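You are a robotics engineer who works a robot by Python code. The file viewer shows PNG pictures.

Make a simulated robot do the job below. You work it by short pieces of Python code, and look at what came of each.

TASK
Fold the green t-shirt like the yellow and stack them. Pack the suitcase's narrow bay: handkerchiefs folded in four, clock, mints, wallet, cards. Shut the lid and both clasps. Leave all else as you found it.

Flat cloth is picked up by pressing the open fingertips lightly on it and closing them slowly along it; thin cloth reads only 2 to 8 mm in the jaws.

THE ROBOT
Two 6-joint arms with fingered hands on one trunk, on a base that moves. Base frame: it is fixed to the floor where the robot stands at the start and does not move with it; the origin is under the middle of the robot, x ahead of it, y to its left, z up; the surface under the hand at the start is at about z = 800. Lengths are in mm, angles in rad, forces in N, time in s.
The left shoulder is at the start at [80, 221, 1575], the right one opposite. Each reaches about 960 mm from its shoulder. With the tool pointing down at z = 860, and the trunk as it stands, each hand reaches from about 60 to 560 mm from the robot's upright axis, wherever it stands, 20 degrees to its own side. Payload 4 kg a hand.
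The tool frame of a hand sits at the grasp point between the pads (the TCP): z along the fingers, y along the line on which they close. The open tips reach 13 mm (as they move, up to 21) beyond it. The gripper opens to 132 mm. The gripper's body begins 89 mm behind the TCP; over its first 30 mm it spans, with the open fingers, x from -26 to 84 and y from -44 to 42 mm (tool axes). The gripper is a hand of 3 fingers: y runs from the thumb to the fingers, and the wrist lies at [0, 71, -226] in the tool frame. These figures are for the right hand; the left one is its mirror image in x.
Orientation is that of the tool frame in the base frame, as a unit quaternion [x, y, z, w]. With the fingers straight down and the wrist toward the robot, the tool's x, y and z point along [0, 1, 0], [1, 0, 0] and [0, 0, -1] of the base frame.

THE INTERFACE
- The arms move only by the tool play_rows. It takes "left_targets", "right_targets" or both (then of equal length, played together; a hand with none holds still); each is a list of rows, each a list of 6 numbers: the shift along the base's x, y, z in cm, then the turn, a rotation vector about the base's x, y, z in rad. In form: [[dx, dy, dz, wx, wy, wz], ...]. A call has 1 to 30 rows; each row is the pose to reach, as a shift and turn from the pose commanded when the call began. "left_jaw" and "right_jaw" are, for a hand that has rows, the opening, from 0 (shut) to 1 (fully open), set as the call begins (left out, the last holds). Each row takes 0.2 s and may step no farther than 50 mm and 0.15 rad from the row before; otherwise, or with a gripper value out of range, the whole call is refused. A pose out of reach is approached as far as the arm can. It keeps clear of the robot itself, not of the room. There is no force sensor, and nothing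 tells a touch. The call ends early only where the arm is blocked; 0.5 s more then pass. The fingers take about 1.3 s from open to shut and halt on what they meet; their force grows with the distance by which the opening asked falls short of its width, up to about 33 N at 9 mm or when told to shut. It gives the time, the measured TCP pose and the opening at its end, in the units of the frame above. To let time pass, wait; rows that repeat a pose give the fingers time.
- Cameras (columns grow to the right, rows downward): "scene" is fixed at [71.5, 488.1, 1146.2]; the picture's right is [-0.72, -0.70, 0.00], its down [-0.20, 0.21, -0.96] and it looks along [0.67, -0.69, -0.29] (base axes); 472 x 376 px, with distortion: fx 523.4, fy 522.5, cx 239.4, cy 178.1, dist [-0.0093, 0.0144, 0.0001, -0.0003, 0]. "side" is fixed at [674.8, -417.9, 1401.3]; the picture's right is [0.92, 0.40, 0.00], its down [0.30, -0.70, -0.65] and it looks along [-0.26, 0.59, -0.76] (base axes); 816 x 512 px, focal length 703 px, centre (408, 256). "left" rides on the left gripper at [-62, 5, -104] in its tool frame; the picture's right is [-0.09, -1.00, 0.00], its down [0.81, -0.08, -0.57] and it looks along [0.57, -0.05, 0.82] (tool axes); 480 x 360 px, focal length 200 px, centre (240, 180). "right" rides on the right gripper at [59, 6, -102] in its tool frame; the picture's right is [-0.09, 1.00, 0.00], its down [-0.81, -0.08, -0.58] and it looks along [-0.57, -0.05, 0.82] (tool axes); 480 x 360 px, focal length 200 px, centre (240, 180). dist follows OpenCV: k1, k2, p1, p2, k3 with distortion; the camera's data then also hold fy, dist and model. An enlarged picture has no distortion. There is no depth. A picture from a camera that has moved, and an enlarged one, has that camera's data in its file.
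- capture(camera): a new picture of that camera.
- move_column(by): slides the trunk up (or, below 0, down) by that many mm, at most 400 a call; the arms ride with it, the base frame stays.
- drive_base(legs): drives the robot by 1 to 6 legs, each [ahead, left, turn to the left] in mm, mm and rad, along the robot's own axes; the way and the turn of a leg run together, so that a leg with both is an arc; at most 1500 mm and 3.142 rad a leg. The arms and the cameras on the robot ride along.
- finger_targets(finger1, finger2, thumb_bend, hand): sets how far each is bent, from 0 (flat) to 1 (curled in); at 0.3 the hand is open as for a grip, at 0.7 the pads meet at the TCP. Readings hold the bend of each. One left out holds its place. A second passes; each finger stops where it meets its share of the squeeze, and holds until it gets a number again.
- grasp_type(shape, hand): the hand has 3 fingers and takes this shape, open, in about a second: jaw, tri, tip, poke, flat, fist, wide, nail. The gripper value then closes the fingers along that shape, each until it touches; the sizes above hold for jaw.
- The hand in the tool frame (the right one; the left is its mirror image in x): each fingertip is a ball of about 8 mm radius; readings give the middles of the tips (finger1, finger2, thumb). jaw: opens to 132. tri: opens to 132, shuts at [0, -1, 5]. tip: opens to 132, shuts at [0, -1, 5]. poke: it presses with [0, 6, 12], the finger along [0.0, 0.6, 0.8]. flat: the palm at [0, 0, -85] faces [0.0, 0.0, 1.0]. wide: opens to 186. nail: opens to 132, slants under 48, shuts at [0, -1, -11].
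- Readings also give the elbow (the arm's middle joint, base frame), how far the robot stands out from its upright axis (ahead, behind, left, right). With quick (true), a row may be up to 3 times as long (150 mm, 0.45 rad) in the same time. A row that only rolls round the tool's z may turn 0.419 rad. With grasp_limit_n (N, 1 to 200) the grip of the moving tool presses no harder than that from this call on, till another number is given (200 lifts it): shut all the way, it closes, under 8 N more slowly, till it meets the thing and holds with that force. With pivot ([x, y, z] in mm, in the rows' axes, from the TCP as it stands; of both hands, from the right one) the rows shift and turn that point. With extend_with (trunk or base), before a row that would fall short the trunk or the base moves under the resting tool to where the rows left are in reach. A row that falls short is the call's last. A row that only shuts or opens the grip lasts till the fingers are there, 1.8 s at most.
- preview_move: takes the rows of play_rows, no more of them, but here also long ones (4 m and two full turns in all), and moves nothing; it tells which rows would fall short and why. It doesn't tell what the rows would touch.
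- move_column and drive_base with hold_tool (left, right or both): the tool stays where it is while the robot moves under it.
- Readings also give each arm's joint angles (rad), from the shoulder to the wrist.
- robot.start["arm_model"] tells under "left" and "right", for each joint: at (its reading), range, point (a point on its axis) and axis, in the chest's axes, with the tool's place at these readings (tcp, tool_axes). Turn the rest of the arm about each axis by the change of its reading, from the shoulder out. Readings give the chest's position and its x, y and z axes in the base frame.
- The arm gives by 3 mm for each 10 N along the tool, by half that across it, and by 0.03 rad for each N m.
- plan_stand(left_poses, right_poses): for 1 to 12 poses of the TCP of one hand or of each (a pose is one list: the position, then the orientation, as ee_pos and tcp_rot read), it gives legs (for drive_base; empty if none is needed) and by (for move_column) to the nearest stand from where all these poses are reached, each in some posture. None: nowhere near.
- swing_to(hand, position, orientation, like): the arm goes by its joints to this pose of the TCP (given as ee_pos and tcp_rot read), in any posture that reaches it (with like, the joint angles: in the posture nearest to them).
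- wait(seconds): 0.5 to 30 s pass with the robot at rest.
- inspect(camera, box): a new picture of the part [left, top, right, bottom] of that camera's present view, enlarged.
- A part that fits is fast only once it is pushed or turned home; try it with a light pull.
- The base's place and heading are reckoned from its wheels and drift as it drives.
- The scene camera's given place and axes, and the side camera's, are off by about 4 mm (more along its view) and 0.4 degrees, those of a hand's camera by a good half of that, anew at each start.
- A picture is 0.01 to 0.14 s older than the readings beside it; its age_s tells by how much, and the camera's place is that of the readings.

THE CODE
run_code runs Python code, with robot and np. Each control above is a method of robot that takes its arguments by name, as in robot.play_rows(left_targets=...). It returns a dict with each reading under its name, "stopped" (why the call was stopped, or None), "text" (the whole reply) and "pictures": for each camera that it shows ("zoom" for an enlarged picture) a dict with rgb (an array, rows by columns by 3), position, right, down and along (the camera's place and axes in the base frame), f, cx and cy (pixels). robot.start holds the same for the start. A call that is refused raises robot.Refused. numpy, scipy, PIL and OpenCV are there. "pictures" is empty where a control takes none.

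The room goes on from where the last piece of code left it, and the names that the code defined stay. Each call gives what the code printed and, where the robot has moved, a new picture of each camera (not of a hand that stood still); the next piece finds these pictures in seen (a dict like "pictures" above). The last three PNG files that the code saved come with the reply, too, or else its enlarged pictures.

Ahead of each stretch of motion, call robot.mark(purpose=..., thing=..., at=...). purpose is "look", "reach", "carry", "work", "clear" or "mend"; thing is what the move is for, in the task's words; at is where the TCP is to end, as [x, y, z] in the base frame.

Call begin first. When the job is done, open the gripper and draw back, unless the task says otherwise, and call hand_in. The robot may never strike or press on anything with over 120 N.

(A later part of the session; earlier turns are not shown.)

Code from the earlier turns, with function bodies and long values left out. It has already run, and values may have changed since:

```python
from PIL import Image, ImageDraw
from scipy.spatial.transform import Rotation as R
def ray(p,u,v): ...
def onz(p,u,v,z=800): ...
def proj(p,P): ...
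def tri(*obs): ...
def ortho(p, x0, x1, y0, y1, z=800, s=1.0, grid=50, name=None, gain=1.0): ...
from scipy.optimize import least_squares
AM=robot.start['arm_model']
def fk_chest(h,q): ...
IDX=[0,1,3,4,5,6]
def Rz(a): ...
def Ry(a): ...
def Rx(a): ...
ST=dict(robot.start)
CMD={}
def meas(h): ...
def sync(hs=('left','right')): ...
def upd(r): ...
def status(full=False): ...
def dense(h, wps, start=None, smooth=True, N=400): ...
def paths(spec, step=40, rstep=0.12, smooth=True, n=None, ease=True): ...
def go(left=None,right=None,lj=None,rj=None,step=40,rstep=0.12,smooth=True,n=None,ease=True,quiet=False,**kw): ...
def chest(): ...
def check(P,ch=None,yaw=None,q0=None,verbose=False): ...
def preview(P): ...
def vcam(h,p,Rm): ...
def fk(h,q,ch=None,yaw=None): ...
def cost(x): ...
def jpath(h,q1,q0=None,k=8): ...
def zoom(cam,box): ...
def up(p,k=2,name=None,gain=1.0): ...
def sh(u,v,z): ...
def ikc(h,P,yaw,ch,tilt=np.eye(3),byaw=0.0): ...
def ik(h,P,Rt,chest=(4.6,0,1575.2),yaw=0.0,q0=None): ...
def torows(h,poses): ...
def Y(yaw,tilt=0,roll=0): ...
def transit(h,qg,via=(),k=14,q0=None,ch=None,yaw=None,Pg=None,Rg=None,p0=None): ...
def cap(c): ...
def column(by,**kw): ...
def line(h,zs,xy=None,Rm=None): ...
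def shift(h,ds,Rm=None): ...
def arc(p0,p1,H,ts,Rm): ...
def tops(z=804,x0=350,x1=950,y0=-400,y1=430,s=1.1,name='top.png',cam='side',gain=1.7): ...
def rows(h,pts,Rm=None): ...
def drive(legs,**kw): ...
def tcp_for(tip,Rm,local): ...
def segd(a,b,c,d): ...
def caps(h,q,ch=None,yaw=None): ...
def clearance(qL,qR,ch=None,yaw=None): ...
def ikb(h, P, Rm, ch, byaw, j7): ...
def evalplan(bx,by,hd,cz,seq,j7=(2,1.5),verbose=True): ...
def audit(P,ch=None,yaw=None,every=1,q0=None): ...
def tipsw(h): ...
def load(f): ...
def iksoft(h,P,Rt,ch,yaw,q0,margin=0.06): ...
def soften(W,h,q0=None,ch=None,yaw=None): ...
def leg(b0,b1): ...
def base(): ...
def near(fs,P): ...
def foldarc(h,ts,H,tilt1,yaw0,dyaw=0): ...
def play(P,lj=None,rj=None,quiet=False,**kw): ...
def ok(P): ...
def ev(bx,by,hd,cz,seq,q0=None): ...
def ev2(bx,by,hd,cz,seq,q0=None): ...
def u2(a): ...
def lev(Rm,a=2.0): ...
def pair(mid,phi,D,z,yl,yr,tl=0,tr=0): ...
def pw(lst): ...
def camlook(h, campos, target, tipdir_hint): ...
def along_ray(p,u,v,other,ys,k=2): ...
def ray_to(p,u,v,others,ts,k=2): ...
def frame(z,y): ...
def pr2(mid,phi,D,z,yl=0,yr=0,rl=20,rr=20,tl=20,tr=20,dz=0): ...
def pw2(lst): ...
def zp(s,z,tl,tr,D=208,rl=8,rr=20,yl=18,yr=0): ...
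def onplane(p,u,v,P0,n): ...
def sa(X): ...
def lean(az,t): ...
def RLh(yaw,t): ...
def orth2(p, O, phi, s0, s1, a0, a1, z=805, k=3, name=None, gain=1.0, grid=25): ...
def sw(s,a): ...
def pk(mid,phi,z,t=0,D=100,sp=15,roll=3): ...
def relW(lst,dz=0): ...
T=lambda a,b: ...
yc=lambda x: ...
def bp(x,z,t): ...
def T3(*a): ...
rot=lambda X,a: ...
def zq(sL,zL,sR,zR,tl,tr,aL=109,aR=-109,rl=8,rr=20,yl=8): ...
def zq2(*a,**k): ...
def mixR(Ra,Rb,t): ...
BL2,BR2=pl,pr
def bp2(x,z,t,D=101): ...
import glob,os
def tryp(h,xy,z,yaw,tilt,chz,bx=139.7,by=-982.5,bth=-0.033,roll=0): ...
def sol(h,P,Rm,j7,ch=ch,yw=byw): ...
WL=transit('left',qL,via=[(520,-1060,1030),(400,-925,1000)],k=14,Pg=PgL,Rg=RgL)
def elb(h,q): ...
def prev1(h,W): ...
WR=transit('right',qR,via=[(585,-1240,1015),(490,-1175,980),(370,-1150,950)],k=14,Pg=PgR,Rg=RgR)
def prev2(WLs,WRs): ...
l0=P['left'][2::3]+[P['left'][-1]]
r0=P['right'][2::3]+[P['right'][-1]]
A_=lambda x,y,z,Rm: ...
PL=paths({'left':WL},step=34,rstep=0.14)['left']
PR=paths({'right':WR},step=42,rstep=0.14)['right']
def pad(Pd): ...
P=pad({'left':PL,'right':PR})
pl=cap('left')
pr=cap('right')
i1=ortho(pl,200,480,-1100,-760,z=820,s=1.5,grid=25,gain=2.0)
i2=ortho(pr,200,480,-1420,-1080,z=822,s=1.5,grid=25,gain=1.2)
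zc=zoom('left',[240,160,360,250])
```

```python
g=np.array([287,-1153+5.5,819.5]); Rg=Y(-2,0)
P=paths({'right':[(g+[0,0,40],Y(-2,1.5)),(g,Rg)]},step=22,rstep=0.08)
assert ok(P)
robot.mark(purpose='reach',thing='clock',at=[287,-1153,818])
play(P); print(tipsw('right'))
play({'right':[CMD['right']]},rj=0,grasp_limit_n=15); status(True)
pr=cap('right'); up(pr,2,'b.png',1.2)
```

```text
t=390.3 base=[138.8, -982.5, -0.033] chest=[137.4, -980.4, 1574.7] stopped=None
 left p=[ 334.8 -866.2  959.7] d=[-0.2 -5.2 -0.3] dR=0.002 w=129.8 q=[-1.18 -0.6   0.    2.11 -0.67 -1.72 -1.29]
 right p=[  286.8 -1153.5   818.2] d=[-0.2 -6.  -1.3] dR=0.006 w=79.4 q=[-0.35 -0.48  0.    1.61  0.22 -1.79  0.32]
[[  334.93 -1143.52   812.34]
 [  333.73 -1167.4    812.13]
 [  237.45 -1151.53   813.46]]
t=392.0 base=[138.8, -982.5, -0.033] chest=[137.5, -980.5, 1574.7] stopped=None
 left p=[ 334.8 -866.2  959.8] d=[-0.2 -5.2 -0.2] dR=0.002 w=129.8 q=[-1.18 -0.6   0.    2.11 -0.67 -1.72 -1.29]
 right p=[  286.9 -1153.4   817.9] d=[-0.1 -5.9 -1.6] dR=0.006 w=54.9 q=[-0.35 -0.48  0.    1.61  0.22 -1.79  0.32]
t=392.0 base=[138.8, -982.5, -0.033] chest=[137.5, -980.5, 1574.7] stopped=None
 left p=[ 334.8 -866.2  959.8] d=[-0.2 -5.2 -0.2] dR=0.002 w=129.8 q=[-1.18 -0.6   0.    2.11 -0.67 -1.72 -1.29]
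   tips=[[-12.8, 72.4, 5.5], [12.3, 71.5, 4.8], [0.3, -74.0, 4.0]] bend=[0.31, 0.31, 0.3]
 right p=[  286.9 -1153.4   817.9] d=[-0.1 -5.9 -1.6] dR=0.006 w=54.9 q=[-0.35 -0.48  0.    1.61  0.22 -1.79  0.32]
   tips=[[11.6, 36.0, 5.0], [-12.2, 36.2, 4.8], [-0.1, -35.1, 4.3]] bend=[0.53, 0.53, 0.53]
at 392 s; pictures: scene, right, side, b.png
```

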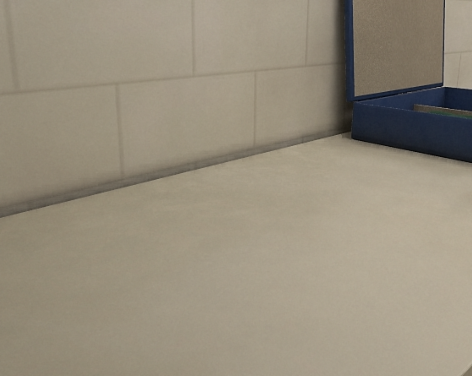

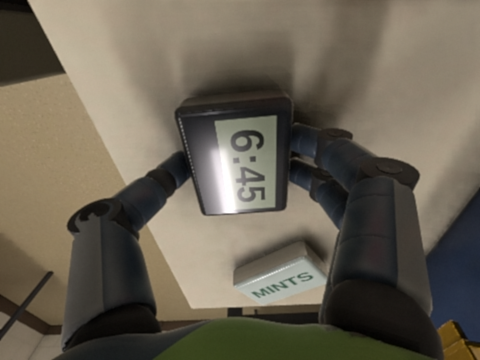

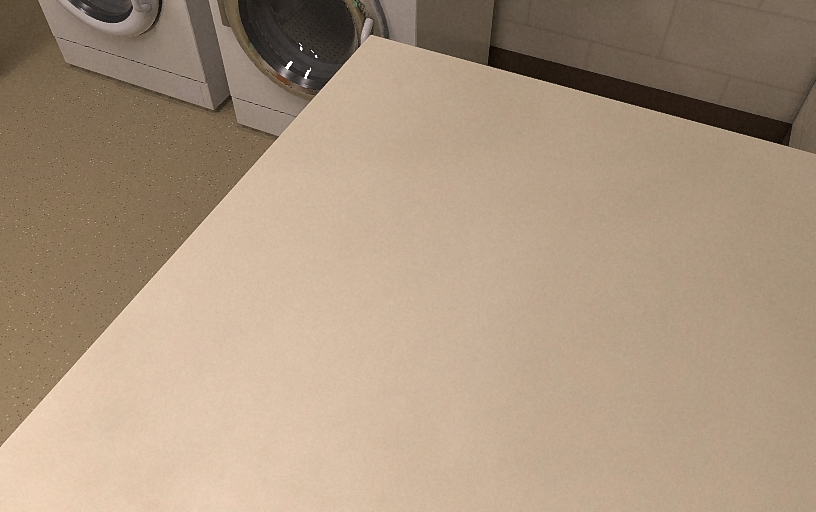

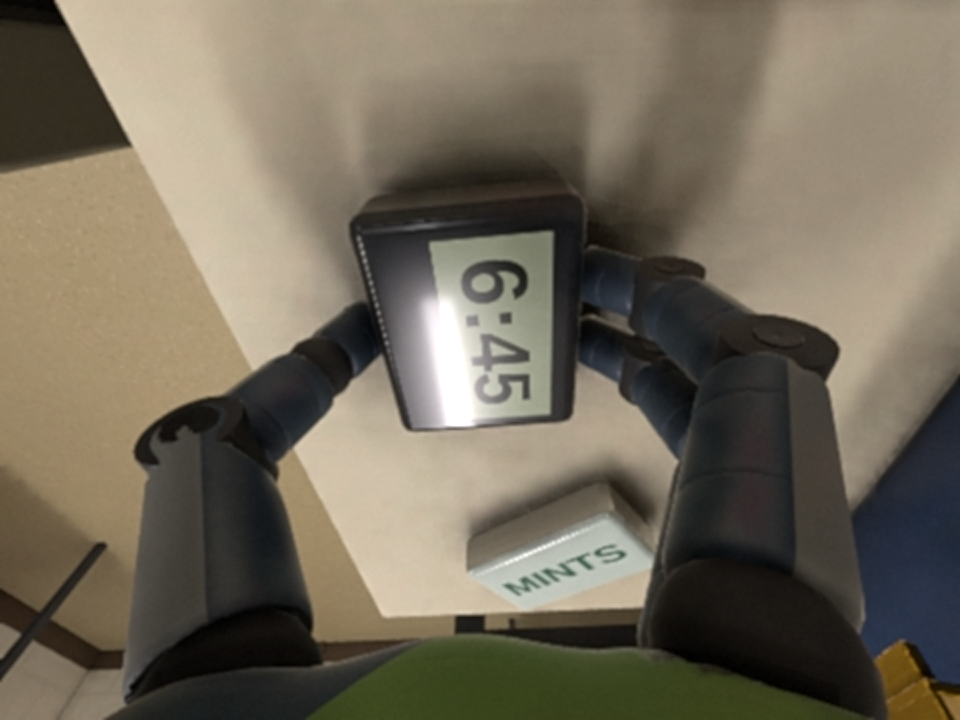

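```python
W=[A_(288,-1148,865,Y(-4,0)),A_(318,-1158,932,Y(-32,3)),A_(405,-1205,958,Y(-68,2)),A_(495,-1262,950,Y(-90,0)),A_(516,-1274,918,Y(-92.6,0))]
PR=soften(paths({'right':W},step=36,rstep=0.125)['right'],'right')
P={'right':PR}; print(len(PR)); good=ok(P); audit(P,every=2)
if good:
    robot.mark(purpose='carry',thing='clock',at=[513,-1283,826])
    play(P)
    pr=cap('right'); up(pr,2,'b.png',1.3)
    ortho(pr,420,720,-1420,-1120,z=807,s=2.4,grid=25,gain=1.4,name='a.png')
```

```text
soften right max lean 2 deg
16
0  r [  287. -1148.   840.] z[ 0. -0. -1.] e0 dq0.08 low870 | (141, 'wrist-wrist')
2  r [  293. -1150.   893.] z[ 0.  0. -1.] e0 dq0.08 low922 | (138, 'wrist-wrist')
4  r [  310. -1155.   924.] z[ 0.1 -0.  -1. ] e0 dq0.07 low953 | (153, 'wrist-wrist')
6  r [  332. -1164.   941.] z[ 0.1 -0.  -1. ] e0 dq0.07 low969 | (169, 'wrist-neck')
8  r [  365. -1182.   953.] z[ 0.1 -0.  -1. ] e0 dq0.07 low981 | (184, 'wrist-fore')
10  r [  405. -1205.   958.] z[ 0.1 -0.  -1. ] e0 dq0.07 low987 | (183, 'wrist-fore')
12  r [  460. -1240.   955.] z[ 0. -0. -1.] e0 dq0.08 low985 | (169, 'wrist-upper')
14  r [  509. -1270.   933.] z[ 0. -0. -1.] e0 dq0.11 low963 | (171, 'wrist-upper')
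15  r [  516. -1274.   918.] z[ 0. -0. -1.] e0 dq0.07 low948 | (173, 'wrist-upper')
t=395.9 base=[138.8, -982.5, -0.033] chest=[138.3, -980.7, 1574.7] stopped=None
 left p=[ 335.4 -866.3  959.7] d=[ 0.4 -5.3 -0.3] dR=0.002 w=129.8 q=[-1.18 -0.61  0.    2.11 -0.67 -1.72 -1.29]
 right p=[  516.6 -1279.6   916.1] d=[ 0.6 -5.6 -1.9] dR=0.006 w=54.9 q=[ 0.42 -0.11  0.    1.63  0.65 -1.79  1.22]
at 396 s; pictures: scene, right, side, b.png, a.png
```

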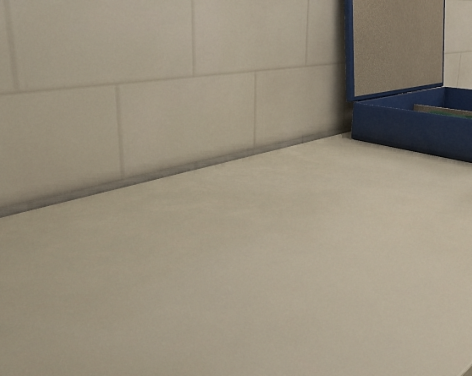

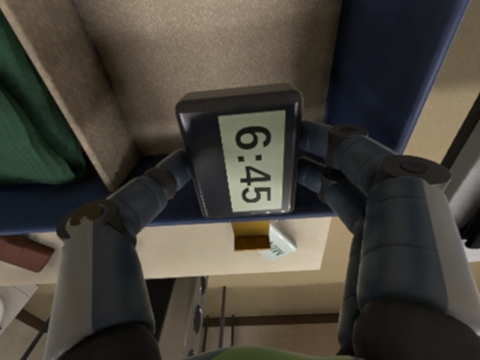

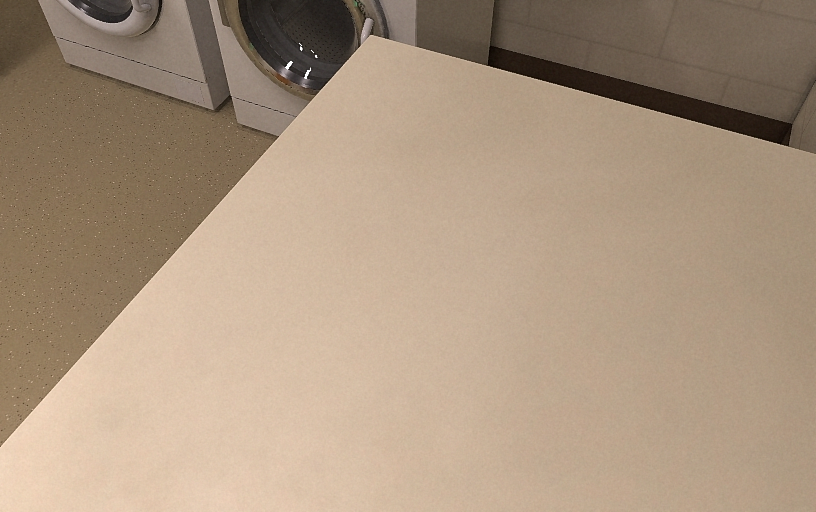

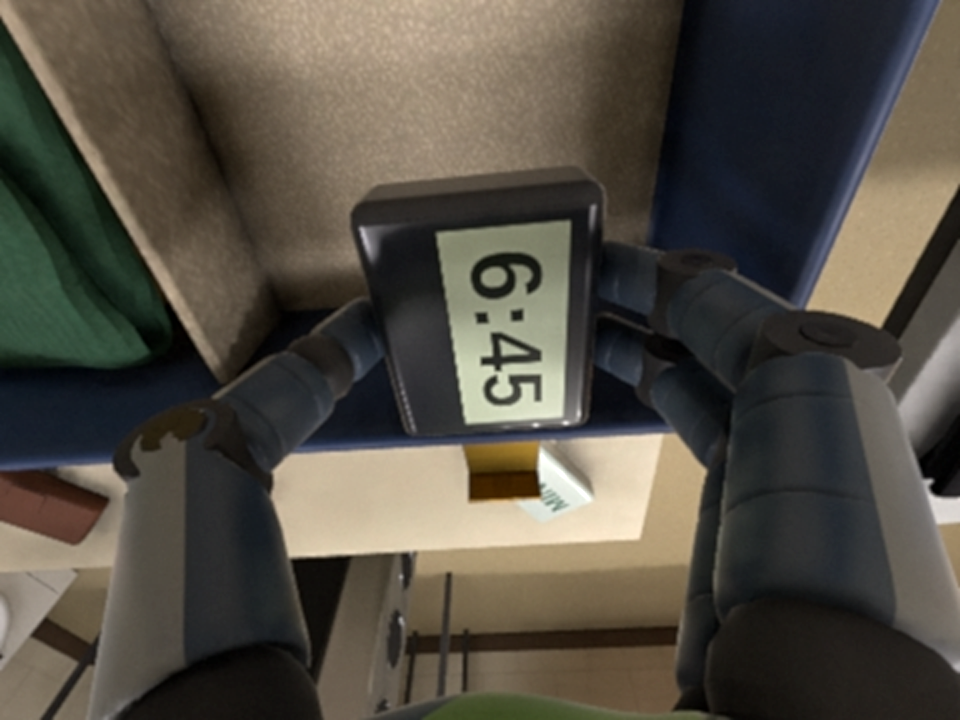

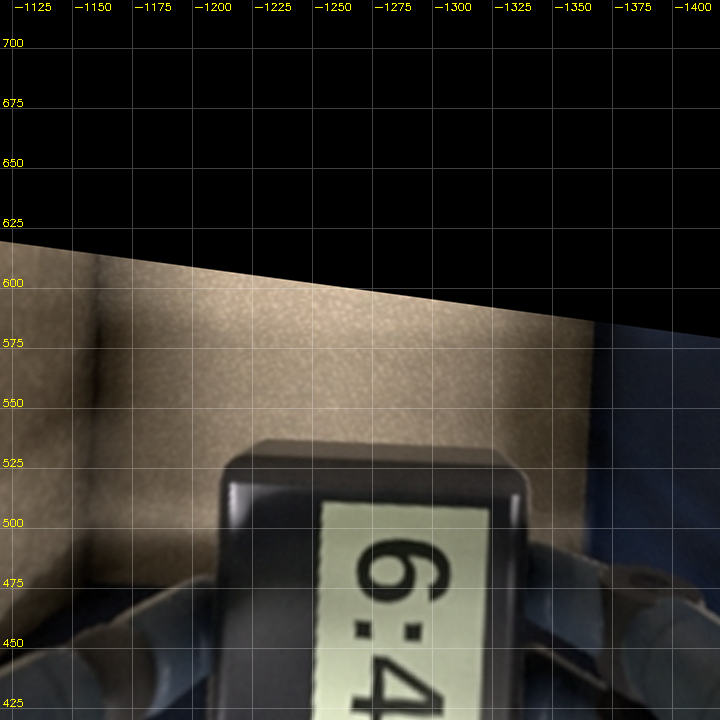

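```python
Rg=Y(-92.6,0)
P=paths({'right':[A_(514,-1278.5,860,Rg),A_(514,-1278.5,828,Rg)]},step=20,rstep=0.1)
assert ok(P)
play(P); print(tipsw('right'))
pr=cap('right'); up(pr,2,'b.png',1.6)
```

```text
t=398.1 base=[138.8, -982.5, -0.033] chest=[138.6, -980.8, 1574.7] stopped=None
 left p=[ 335.5 -866.5  959.6] d=[ 0.5 -5.5 -0.4] dR=0.002 w=129.8 q=[-1.18 -0.6   0.    2.11 -0.67 -1.72 -1.29]
 right p=[  514.7 -1284.2   826.3] d=[ 0.7 -5.7 -1.7] dR=0.008 w=54.9 q=[ 0.43 -0.04  0.    1.28  0.62 -1.57  1.04]
[[  524.91 -1320.62   821.35]
 [  501.12 -1319.92   821.6 ]
 [  516.18 -1250.24   822.63]]
at 398 s; pictures: scene, right, side, b.png
```

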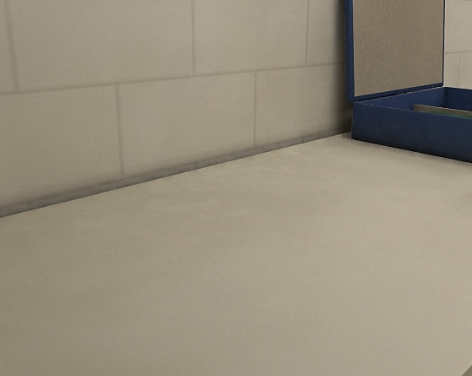

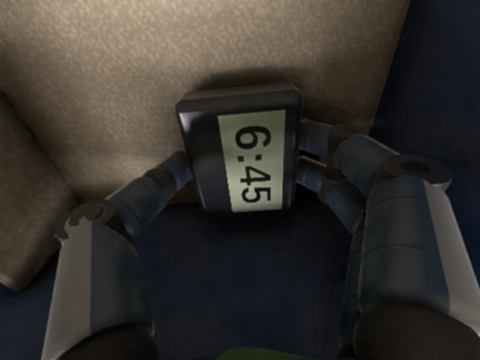

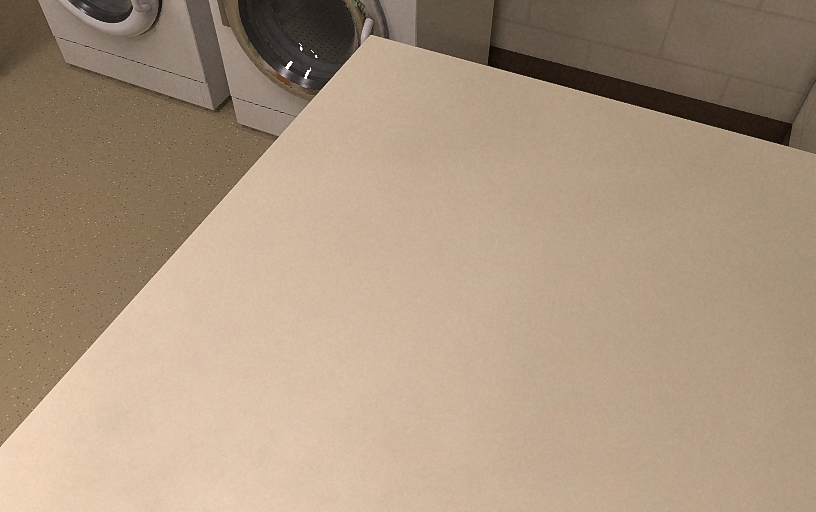

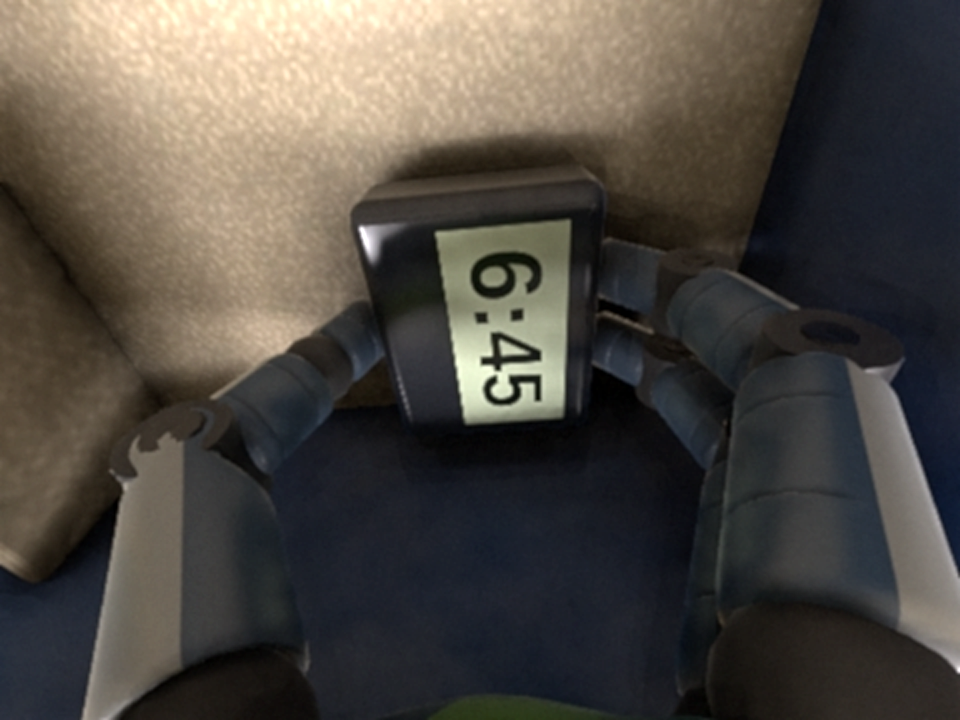

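```python
fs=sorted(glob.glob('pics/*_right.png'))[-6:]
for f in fs: print(f,np.round(load(f)['position']))
pa=[load(f) for f in fs if abs(load(f)['position'][2]-1018)<6][-1]; pg=[load(f) for f in fs if load(f)['position'][0]<320][-1]
print('floor corner',T3((pa,275,310),(pr,165,405)))
for z in (802,805,808,811): print(z,np.round(onz(pa,683/2,0,z)),np.round(onz(pa,650/2,245/2,z)),'|',np.round(onz(pr,821/2,0,z)),np.round(onz(pr,745/2,255/2,z)))
# display size in the grip before and after lift
def wdisp(p,pts,z): 
    C=np.array([onz(p,u/2,v/2,z) for u,v in pts]); return np.round(np.linalg.norm(C-np.roll(C,1,0),axis=1),1)
print(wdisp(pg,[(429,240),(554,230),(551,415),(452,420)],827))
for z in (835,837,839): print(z,wdisp(pr,[(436,230),(571,219),(562,419),(465,423)],z))
```

```text
pics/641_right.png [  296. -1093.   922.]
pics/642_right.png [  296. -1093.   922.]
pics/645_right.png [  573. -1286.  1014.]
pics/646_right.png [  573. -1286.  1014.]
pics/649_right.png [  571. -1290.   924.]
pics/650_right.png [  571. -1290.   924.]
floor corner (array([  476.3, -1146.8,   798.8]), [1.7, 1.7])
802 [  586. -1369.   802.] [  487. -1367.   802.] | [  575. -1370.   802.] [  514. -1367.   802.]
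805 [  586. -1368.   805.] [  488. -1366.   805.] | [  575. -1368.   805.] [  516. -1366.   805.]
808 [  586. -1367.   808.] [  489. -1365.   808.] | [  574. -1366.   808.] [  517. -1364.   808.]
811 [  586. -1366.   811.] [  490. -1364.   811.] | [  574. -1364.   811.] [  518. -1362.   811.]
[59.1 29.7 59.5 32. ]
835 [59.2 29.7 60.  29.6]
837 [57.9 29.  58.6 29. ]
839 [56.6 28.4 57.3 28.3]
at 398 s; pictures: none, as the robot has not moved
```

```python
robot.mark(purpose='clear',thing='clock',at=[514,-1284,940])
play({'right':[A_(514,-1278.5,826.5,Rg)]},quiet=True)
play({'right':[CMD['right']]},rj=0.52)
pr=cap('right'); up(pr,2,'a.png',1.6)
W=[A_(514,-1277,870,Rg),A_(506,-1270,932,Y(-91,0)),A_(445,-1252,950,Y(-80,3)),A_(365,-1252,935,Y(-66,3)),A_(322,-1275,895,Y(-60,1)),A_(311,-1288,862,Y(-60,0))]
PR=soften(paths({'right':W},step=36,rstep=0.125)['right'],'right')
P={'right':PR}; print(len(PR)); good=ok(P); audit(P,every=2)
if good:
    robot.mark(purpose='reach',thing='mints',at=[311,-1295,817])
    play(P)
    pr=cap('right'); up(pr,2,'b.png',1.2)
    ortho(pr,220,420,-1400,-1200,z=820,s=3,grid=25,gain=1.2,name='c.png')
```

```text
t=399.8 base=[138.8, -982.5, -0.033] chest=[138.5, -980.7, 1574.7] stopped=None
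 left p=[ 335.4 -866.4  959.7] d=[ 0.4 -5.4 -0.3] dR=0.002 w=129.8 q=[-1.18 -0.61  0.    2.11 -0.67 -1.72 -1.29]
 right p=[  513.5 -1284.2   825. ] d=[-0.5 -5.7 -1.5] dR=0.008 w=67.9 q=[ 0.43 -0.04  0.    1.27  0.62 -1.57  1.04]
soften right max lean 5 deg
12
right hand would fall short: row 8, 9, 10, 11, 12 (row 8: the arm would meet the robot's body; short by 14.0 mm and 0.035 rad; another posture of the arm reaches the last pose; with extend_with the robot looks for a place from which the rows are in reach)

0  r [  514. -1278.   846.] z[ 0. -0. -1.] e0 dq0.09 low876 | (179, 'wrist-upper')
2  r [  511. -1274.   911.] z[ 0. -0. -1.] e0 dq0.12 low941 | (173, 'wrist-upper')
4  r [  472. -1257.   947.] z[ 0. -0. -1.] e0 dq0.10 low977 | (166, 'wrist-upper')
6  r [  408. -1252.   946.] z[ 0.1 -0.  -1. ] e0 dq0.14 low974 | (164, 'wrist-upper')
8  r [  348. -1257.   925.] z[ 0.1 -0.1 -1. ] e0 dq0.16 low952 | (158, 'wrist-upper')
10  r [  314. -1283.   877.] z[ 0. -0. -1.] e0 dq0.12 low905 | (130, 'wrist-upper')
11  r [  311. -1288.   862.] z[ 0. -0. -1.] e0 dq0.07 low891 | (127, 'wrist-upper')
at 400 s; pictures: scene, right, side, a.png
```

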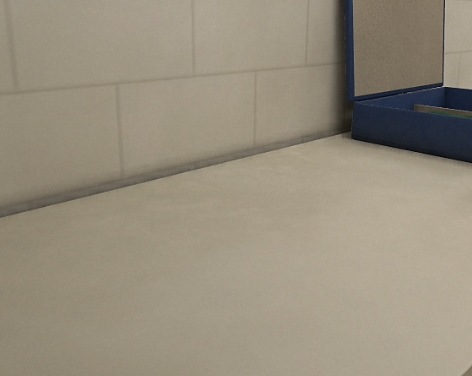

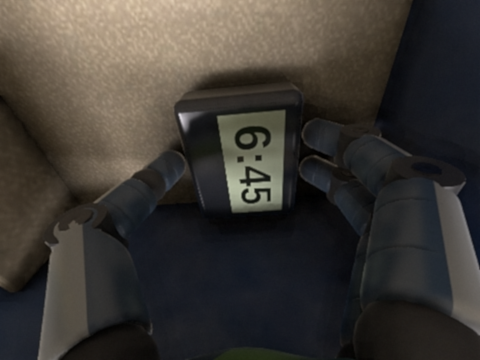

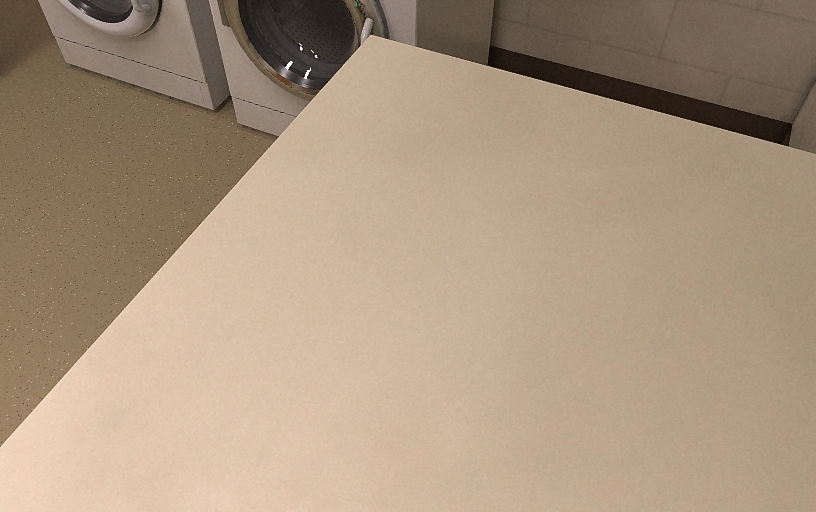

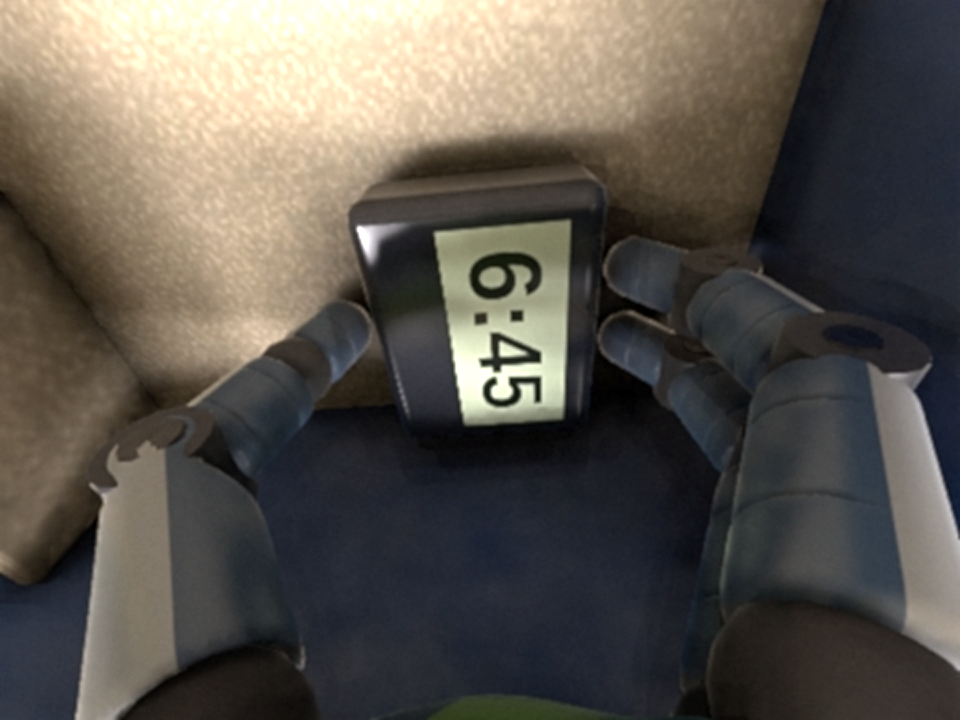

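```python
def elbs(h,PR,every=1):
    c,yw=chest(); q=np.array(ST[h+'_joint angles'])
    for i,w in enumerate(PR):
        q,e=ik(h,*w,c,yw,q)
        if i%every==0: print(i+1,np.round(w[0]),np.round(q,2),elb(h,q),round(e))
elbs('right',PR)
W=[A_(514,-1277,870,Rg),A_(504,-1262,930,Y(-90,0)),A_(440,-1215,942,Y(-72,0)),A_(362,-1200,920,Y(-54,0)),A_(320,-1240,872,Y(-54,0)),A_(311,-1288,852,Y(-60,0))]
PR=soften(paths({'right':W},step=36,rstep=0.125)['right'],'right')
P={'right':PR}; print(len(PR)); print(ok(P)); elbs('right',PR)
```

```text
1 [  514. -1278.   846.] [ 0.41 -0.06  0.    1.36  0.63 -1.61  1.09] [  91. -227. -376.] 0
2 [  514. -1277.   878.] [ 0.41 -0.09  0.    1.49  0.64 -1.69  1.16] [  80. -222. -377.] 0
3 [  511. -1274.   911.] [ 0.41 -0.12  0.    1.61  0.65 -1.77  1.21] [  71. -218. -377.] 0
4 [  501. -1267.   937.] [ 0.4  -0.16  0.    1.73  0.65 -1.85  1.22] [  57. -213. -376.] 0
5 [  472. -1257.   947.] [ 0.4  -0.24  0.    1.83  0.63 -1.9   1.14] [  29. -200. -373.] 0
6 [  440. -1252.   950.] [ 0.43 -0.32  0.    1.91  0.6  -1.95  1.02] [   2. -186. -368.] 0
7 [  408. -1252.   946.] [ 0.46 -0.41  0.    1.97  0.53 -1.95  0.89] [ -26. -170. -359.] 0
8 [  376. -1252.   939.] [ 0.5  -0.48  0.    2.    0.45 -1.95  0.73] [ -47. -153. -350.] 0
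9 [  348. -1257.   925.] [ 0.56 -0.53  0.    1.99  0.36 -1.95  0.57] [ -55. -138. -343.] 0
10 [  327. -1270.   904.] [ 0.66 -0.52  0.    1.92  0.26 -1.95  0.41] [ -45. -127. -344.] 0
11 [  314. -1283.   877.] [ 0.74 -0.47  0.    1.8   0.18 -1.95  0.29] [ -25. -128. -351.] 0
12 [  311. -1288.   862.] [ 0.77 -0.44  0.    1.73  0.16 -1.95  0.25] [ -12. -134. -356.] 0
soften right max lean 2 deg
13
right hand would fall short: row 10, 11, 12, 13 (row 10: the arm would meet the robot's body; short by 20.0 mm and 0.017 rad; another posture of the arm reaches the last pose; with extend_with the robot looks for a place from which the rows are in reach)

False
1 [  514. -1278.   847.] [ 0.41 -0.06  0.    1.37  0.63 -1.61  1.1 ] [  91. -227. -376.] 0
2 [  514. -1276.   882.] [ 0.41 -0.09  0.    1.5   0.64 -1.7   1.16] [  79. -222. -377.] 0
3 [  509. -1269.   916.] [ 0.39 -0.13  0.    1.64  0.65 -1.78  1.22] [  67. -217. -376.] 0
4 [  497. -1254.   934.] [ 0.36 -0.17  0.    1.73  0.64 -1.85  1.21] [  53. -212. -376.] 0
5 [  472. -1233.   940.] [ 0.31 -0.23  0.    1.8   0.63 -1.9   1.16] [  31. -206. -374.] 0
6 [  444. -1216.   942.] [ 0.27 -0.3   0.    1.87  0.6  -1.94  1.09] [   6. -201. -370.] 0
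7 [  414. -1208.   939.] [ 0.24 -0.38  0.    1.92  0.55 -1.95  0.99] [ -23. -196. -363.] 0
8 [  382. -1202.   929.] [ 0.23 -0.45  0.    1.94  0.5  -1.95  0.86] [ -48. -192. -354.] 0
9 [  354. -1201.   915.] [ 0.24 -0.49  0.    1.93  0.44 -1.95  0.73] [ -64. -187. -348.] 0
10 [  334. -1217.   893.] [ 0.36 -0.5   0.    1.86  0.36 -1.95  0.58] [ -61. -168. -347.] 0
11 [  320. -1241.   871.] [ 0.52 -0.48  0.    1.78  0.27 -1.95  0.41] [ -45. -151. -350.] 0
12 [  312. -1271.   857.] [ 0.7  -0.44  0.    1.71  0.19 -1.94  0.29] [ -19. -140. -355.] 0
13 [  311. -1288.   852.] [ 0.78 -0.41  0.    1.68  0.16 -1.95  0.24] [  -5. -140. -359.] 0
at 400 s; pictures: scene, side
```

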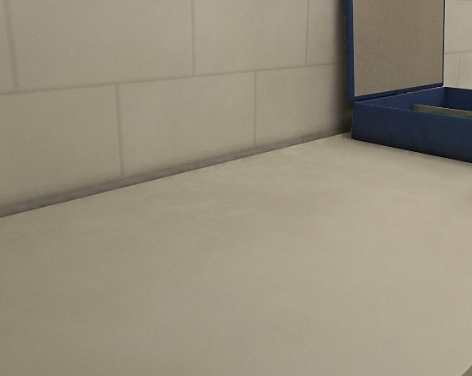

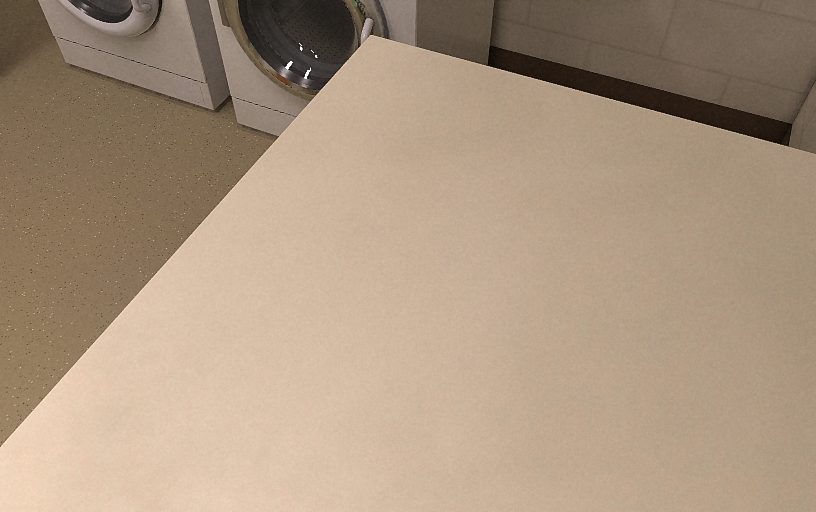

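```python
def soften2(W,h,q0=None,ch=None,yaw=None,ex=-20,margin=0.05):
    c,yw=chest(); c=c if ch is None else np.array(ch,float); yw=yw if yaw is None else yaw
    q=np.array(ST[h+'_joint angles']) if q0 is None else np.array(q0); out=[]; mx=0
    m=AM[h]; Rc=R.from_euler('z',yw).as_matrix()
    lo=np.array([m['range'][i][0] for i in IDX])+margin; hi=np.array([m['range'][i][1] for i in IDX])-margin; lo[2]=0.4
    for p,Rm in W:
        Pc=Rc.T@(np.array(p,float)-c); Rtc=Rc.T@Rm
        def f(x):
            qq=np.zeros(7); qq[IDX]=x; pp,Rr,pts=fk_chest(h,qq); e=pts[3]
            pen=max(0,min(ex-e[0],205-abs(e[1])))
            return np.r_[(pp-Pc)*5,20*R.from_matrix(Rr@Rtc.T).as_rotvec(),pen*2]
        s=least_squares(f,np.clip(q[IDX],lo+1e-4,hi-1e-4),bounds=(lo,hi),max_nfev=200)
        q=np.zeros(7); q[IDX]=s.x; er=np.linalg.norm(s.fun[3:6])/20; mx=max(mx,er)
        if np.linalg.norm(s.fun[:3])/5>1: print('pos off',np.round(p),np.round(np.linalg.norm(s.fun[:3])/5))
        out.append((np.array(p,float),fk(h,q,c,yw)[1] if er>0.003 else Rm))
    if mx>0.003: print('max lean %.0f deg'%np.degrees(mx))
    return out
W=[A_(514,-1278,870,Rg),A_(506,-1282,928,Y(-90,0)),A_(445,-1305,943,Y(-76,0)),A_(375,-1325,932,Y(-62,0)),A_(328,-1315,890,Y(-58,0)),A_(312,-1292,852,Y(-60,0))]
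PR=soften2(paths({'right':W},step=36,rstep=0.11)['right'],'right')
P={'right':PR}; print(len(PR)); print(ok(P)); elbs('right',PR)
```

```text
max lean 13 deg
12
True
1 [  514. -1278.   847.] [ 0.41 -0.06  0.    1.36  0.63 -1.61  1.1 ] [  91. -227. -376.] 0
2 [  514. -1278.   881.] [ 0.41 -0.09  0.    1.5   0.64 -1.7   1.15] [  81. -223. -377.] 0
3 [  510. -1280.   914.] [ 0.42 -0.11  0.    1.62  0.64 -1.8   1.19] [  73. -219. -377.] 0
4 [  498. -1286.   934.] [ 0.45 -0.13  0.    1.7   0.62 -1.9   1.14] [  67. -216. -376.] 0
5 [  470. -1296.   941.] [ 0.5  -0.2   0.    1.79  0.56 -1.96  1.02] [  44. -203. -375.] 0
6 [  440. -1307.   943.] [ 0.55 -0.29  0.    1.88  0.47 -1.96  0.86] [  16. -184. -370.] 0
7 [  409. -1318.   940.] [ 0.61 -0.36  0.    1.93  0.37 -1.96  0.67] [  -3. -165. -364.] 0
8 [  380. -1325.   933.] [ 0.67 -0.42  0.    1.96  0.26 -1.96  0.47] [ -15. -148. -358.] 0
9 [  351. -1322.   917.] [ 0.74 -0.45  0.    1.93  0.18 -1.96  0.33] [ -18. -135. -354.] 0
10 [  330. -1316.   892.] [ 0.78 -0.44  0.    1.84  0.13 -1.96  0.23] [ -13. -132. -355.] 0
11 [  316. -1302.   865.] [ 0.8  -0.42  0.    1.73  0.14 -1.96  0.22] [  -5. -137. -358.] 0
12 [  312. -1292.   852.] [ 0.79 -0.4   0.    1.67  0.15 -1.95  0.23] [  -2. -142. -360.] 0
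at 400 s; pictures: scene, side
```

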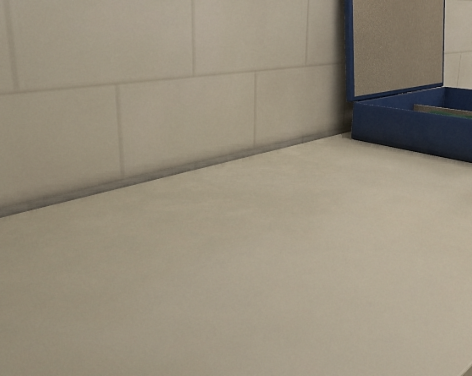

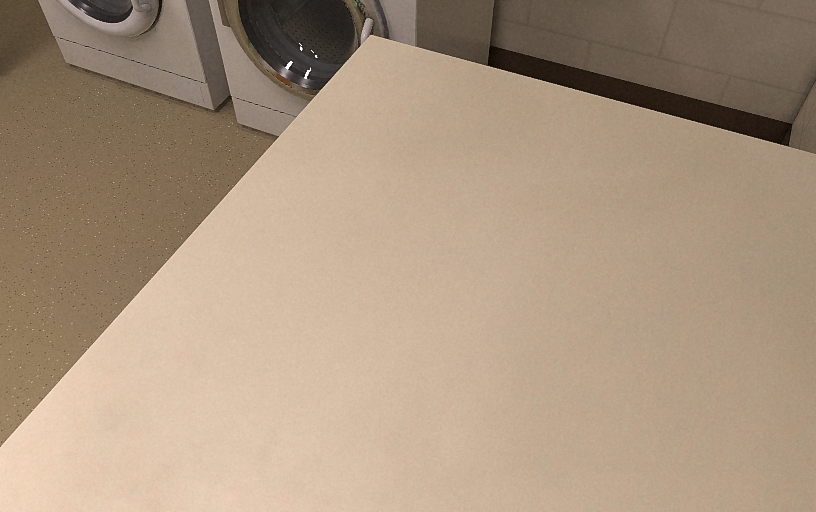

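```python
robot.mark(purpose='reach',thing='mints',at=[311,-1295,817])
play(P)
pr=cap('right'); up(pr,2,'b.png',1.2)
ortho(pr,220,420,-1400,-1200,z=820,s=3,grid=25,gain=1.2,name='c.png')
```

```text
t=403.6 base=[138.8, -982.5, -0.033] chest=[137.6, -980.3, 1574.7] stopped=None
 left p=[ 334.9 -866.2  959.7] d=[-0.1 -5.2 -0.3] dR=0.002 w=129.8 q=[-1.18 -0.6   0.    2.11 -0.67 -1.72 -1.29]
 right p=[  312.1 -1298.3   850.7] d=[ 0.1 -6.3 -1.3] dR=0.004 w=68.2 q=[ 0.82 -0.39  0.    1.66  0.14 -1.96  0.2 ]
at 404 s; pictures: scene, right, side, b.png, c.png
```

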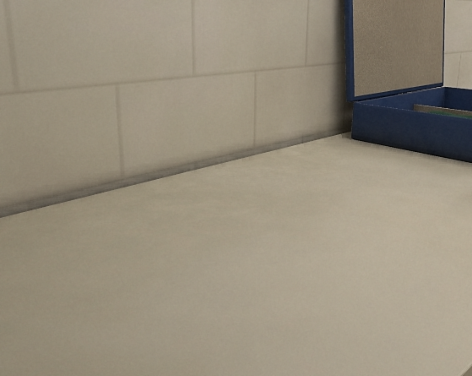

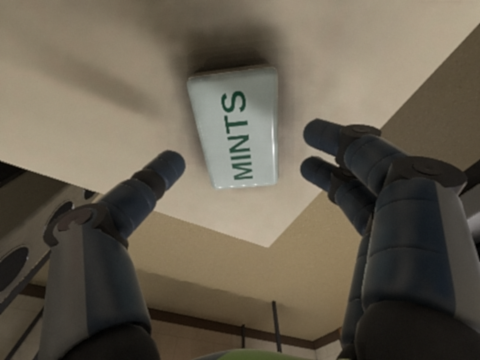

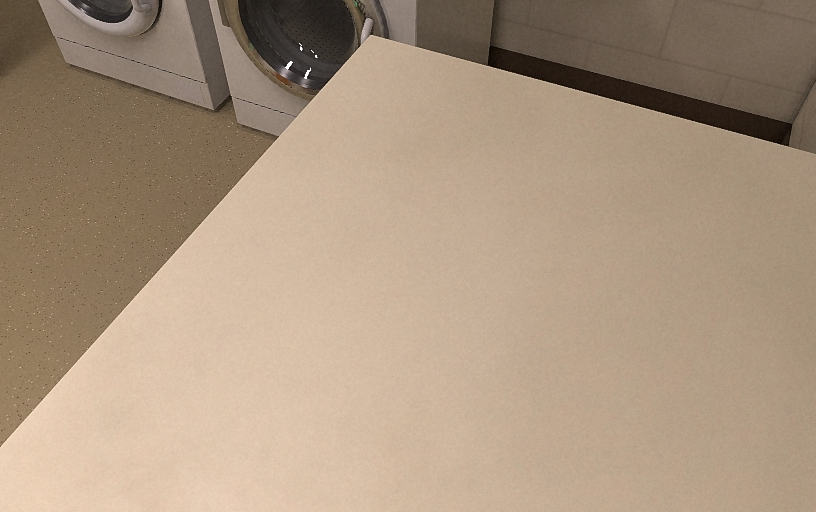

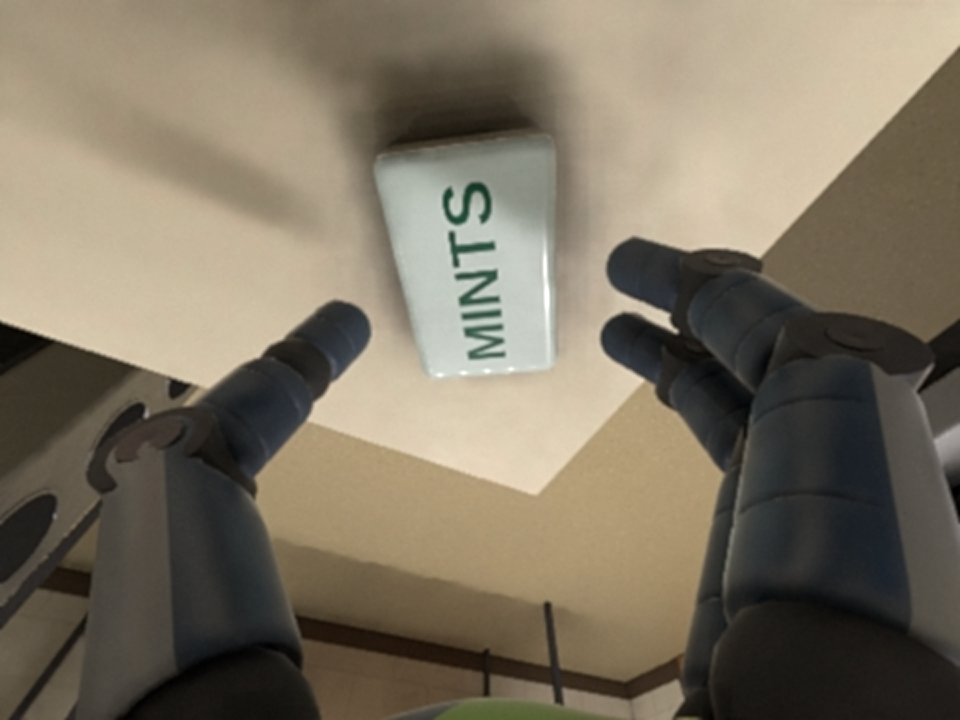

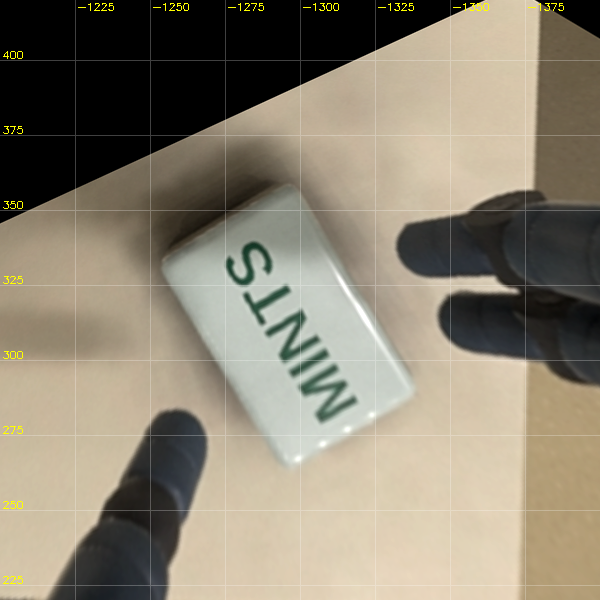

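```python
Rm=Y(-59.3,0)
P=paths({'right':[A_(311,-1290,818.5,Rm)]},step=15,rstep=0.08)
assert ok(P); play(P,quiet=True)
play({'right':[CMD['right']]},rj=0,grasp_limit_n=15)
pr=cap('right'); up(pr,2,'a.png',1.2); MG=pr
wd=ST['right_gripper_width'] if 'right_gripper_width' in ST else None
W=[A_(313,-1292,852,Y(-60,0)),A_(328,-1315,895,Y(-58,0)),A_(372,-1325,940,Y(-62,0)),A_(445,-1308,954,Y(-76,0)),A_(545,-1288,945,Y(-90,0)),A_(597,-1282,900,Y(-92.6,0))]
PR=soften2(paths({'right':W},step=36,rstep=0.11)['right'],'right')
P={'right':PR}; print(len(PR)); good=ok(P); elbs('right',PR,2)
```

```text
t=406.4 base=[138.8, -982.5, -0.033] chest=[137.7, -980.5, 1574.7] stopped=None
 left p=[ 335.  -866.2  959.7] d=[-0.  -5.2 -0.3] dR=0.002 w=129.8 q=[-1.18 -0.6   0.    2.11 -0.67 -1.72 -1.29]
 right p=[  310.7 -1296.4   816.8] d=[-0.3 -6.4 -1.7] dR=0.009 w=51.1 q=[ 0.81 -0.35  0.    1.53  0.12 -1.86  0.18]
max lean 14 deg
13
right hand would fall short: row 4 (row 4: the arm would meet the robot's body; short by 25.0 mm and 0.07 rad; another posture of the arm reaches the last pose; with extend_with the robot looks for a place from which the rows are in reach)

1 [  312. -1291.   838.] [ 0.78 -0.39  0.    1.62  0.15 -1.91  0.23] [   1. -146. -362.] 0
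3 [  329. -1315.   896.] [ 0.78 -0.45  0.    1.86  0.13 -1.96  0.23] [ -16. -130. -354.] 0
5 [  374. -1325.   941.] [ 0.69 -0.44  0.    1.99  0.25 -1.96  0.45] [ -20. -140. -355.] 0
7 [  435. -1310.   954.] [ 0.56 -0.31  0.    1.94  0.46 -1.96  0.85] [   9. -178. -368.] 0
9 [  500. -1296.   951.] [ 0.46 -0.12  0.    1.74  0.61 -1.96  1.11] [  69. -217. -376.] 0
11 [  563. -1286.   936.] [ 0.37  0.02  0.    1.55  0.66 -1.82  1.26] [ 118. -237. -374.] 0
13 [  597. -1282.   900.] [ 0.34  0.11  0.    1.33  0.66 -1.67  1.24] [ 152. -247. -368.] 0
at 406 s; pictures: scene, right, side, a.png
```

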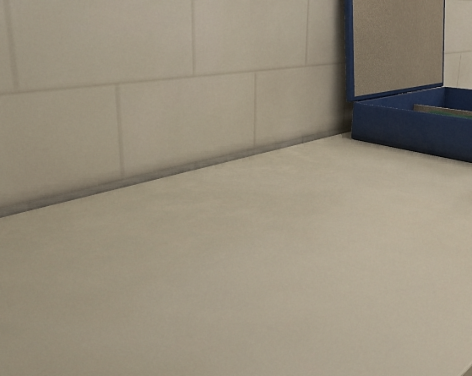

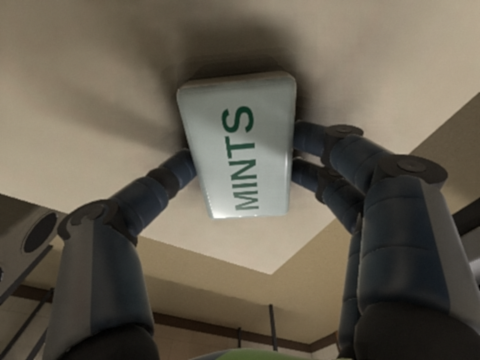

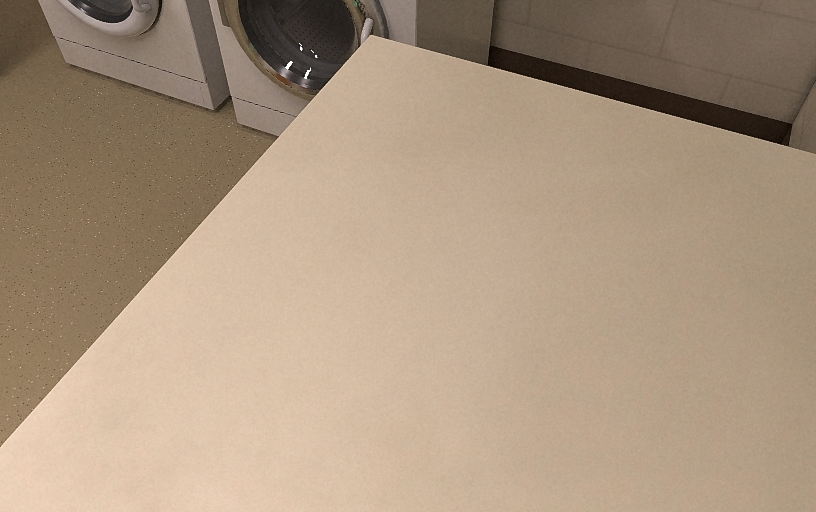

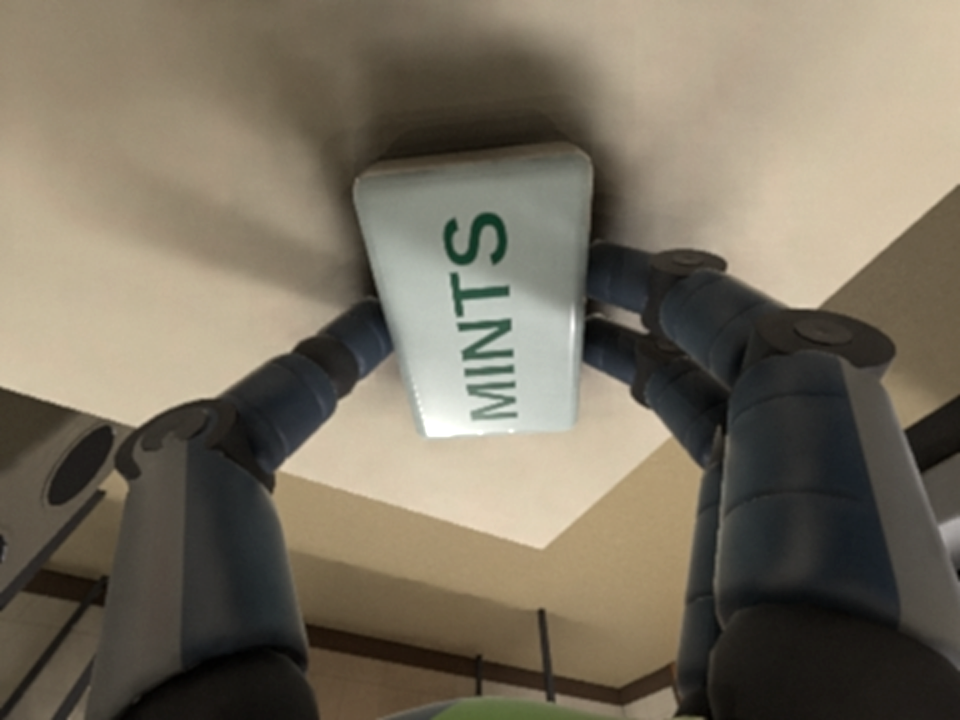

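```python
W=[A_(313,-1294,852,Y(-60,0)),A_(330,-1324,895,Y(-58,0)),A_(374,-1338,940,Y(-62,0)),A_(445,-1316,954,Y(-76,0)),A_(545,-1289,945,Y(-90,0)),A_(597,-1282,895,Y(-92.6,0))]
PR=soften2(paths({'right':W},step=36,rstep=0.11)['right'],'right',ex=-12)
P={'right':PR}; print(len(PR)); good=ok(P); elbs('right',PR,2)
if good:
    robot.mark(purpose='carry',thing='mints',at=[598,-1288,825])
    play(P)
    pr=cap('right'); up(pr,2,'b.png',1.4)
    ortho(pr,440,720,-1400,-1140,z=833,s=2.6,grid=25,gain=1.4,name='c.png')
```

```text
max lean 15 deg
13
1 [  312. -1292.   839.] [ 0.78 -0.38  0.    1.62  0.15 -1.92  0.23] [   2. -146. -362.] 0
3 [  330. -1324.   894.] [ 0.8  -0.44  0.    1.85  0.12 -1.96  0.2 ] [ -10. -132. -356.] 0
5 [  376. -1338.   941.] [ 0.74 -0.42  0.    1.98  0.24 -1.96  0.4 ] [ -12. -140. -357.] 0
7 [  436. -1319.   954.] [ 0.58 -0.31  0.    1.93  0.45 -1.96  0.83] [  12. -179. -369.] 0
9 [  501. -1299.   951.] [ 0.47 -0.12  0.    1.74  0.6  -1.96  1.11] [  71. -218. -377.] 0
11 [  565. -1286.   935.] [ 0.37  0.02  0.    1.54  0.66 -1.81  1.26] [ 120. -238. -374.] 0
13 [  597. -1282.   895.] [ 0.34  0.12  0.    1.31  0.66 -1.66  1.23] [ 153. -248. -367.] 0
t=410.0 base=[138.8, -982.5, -0.033] chest=[139.1, -980.9, 1574.7] stopped=None
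 left p=[ 335.8 -866.5  959.6] d=[ 0.8 -5.5 -0.4] dR=0.001 w=129.8 q=[-1.18 -0.61  0.    2.11 -0.67 -1.72 -1.29]
 right p=[  597.4 -1288.4   892.6] d=[ 0.4 -6.4 -2.4] dR=0.011 w=51.1 q=[ 0.35  0.12  0.    1.3   0.66 -1.68  1.21]
at 410 s; pictures: scene, right, side, b.png, c.png
```

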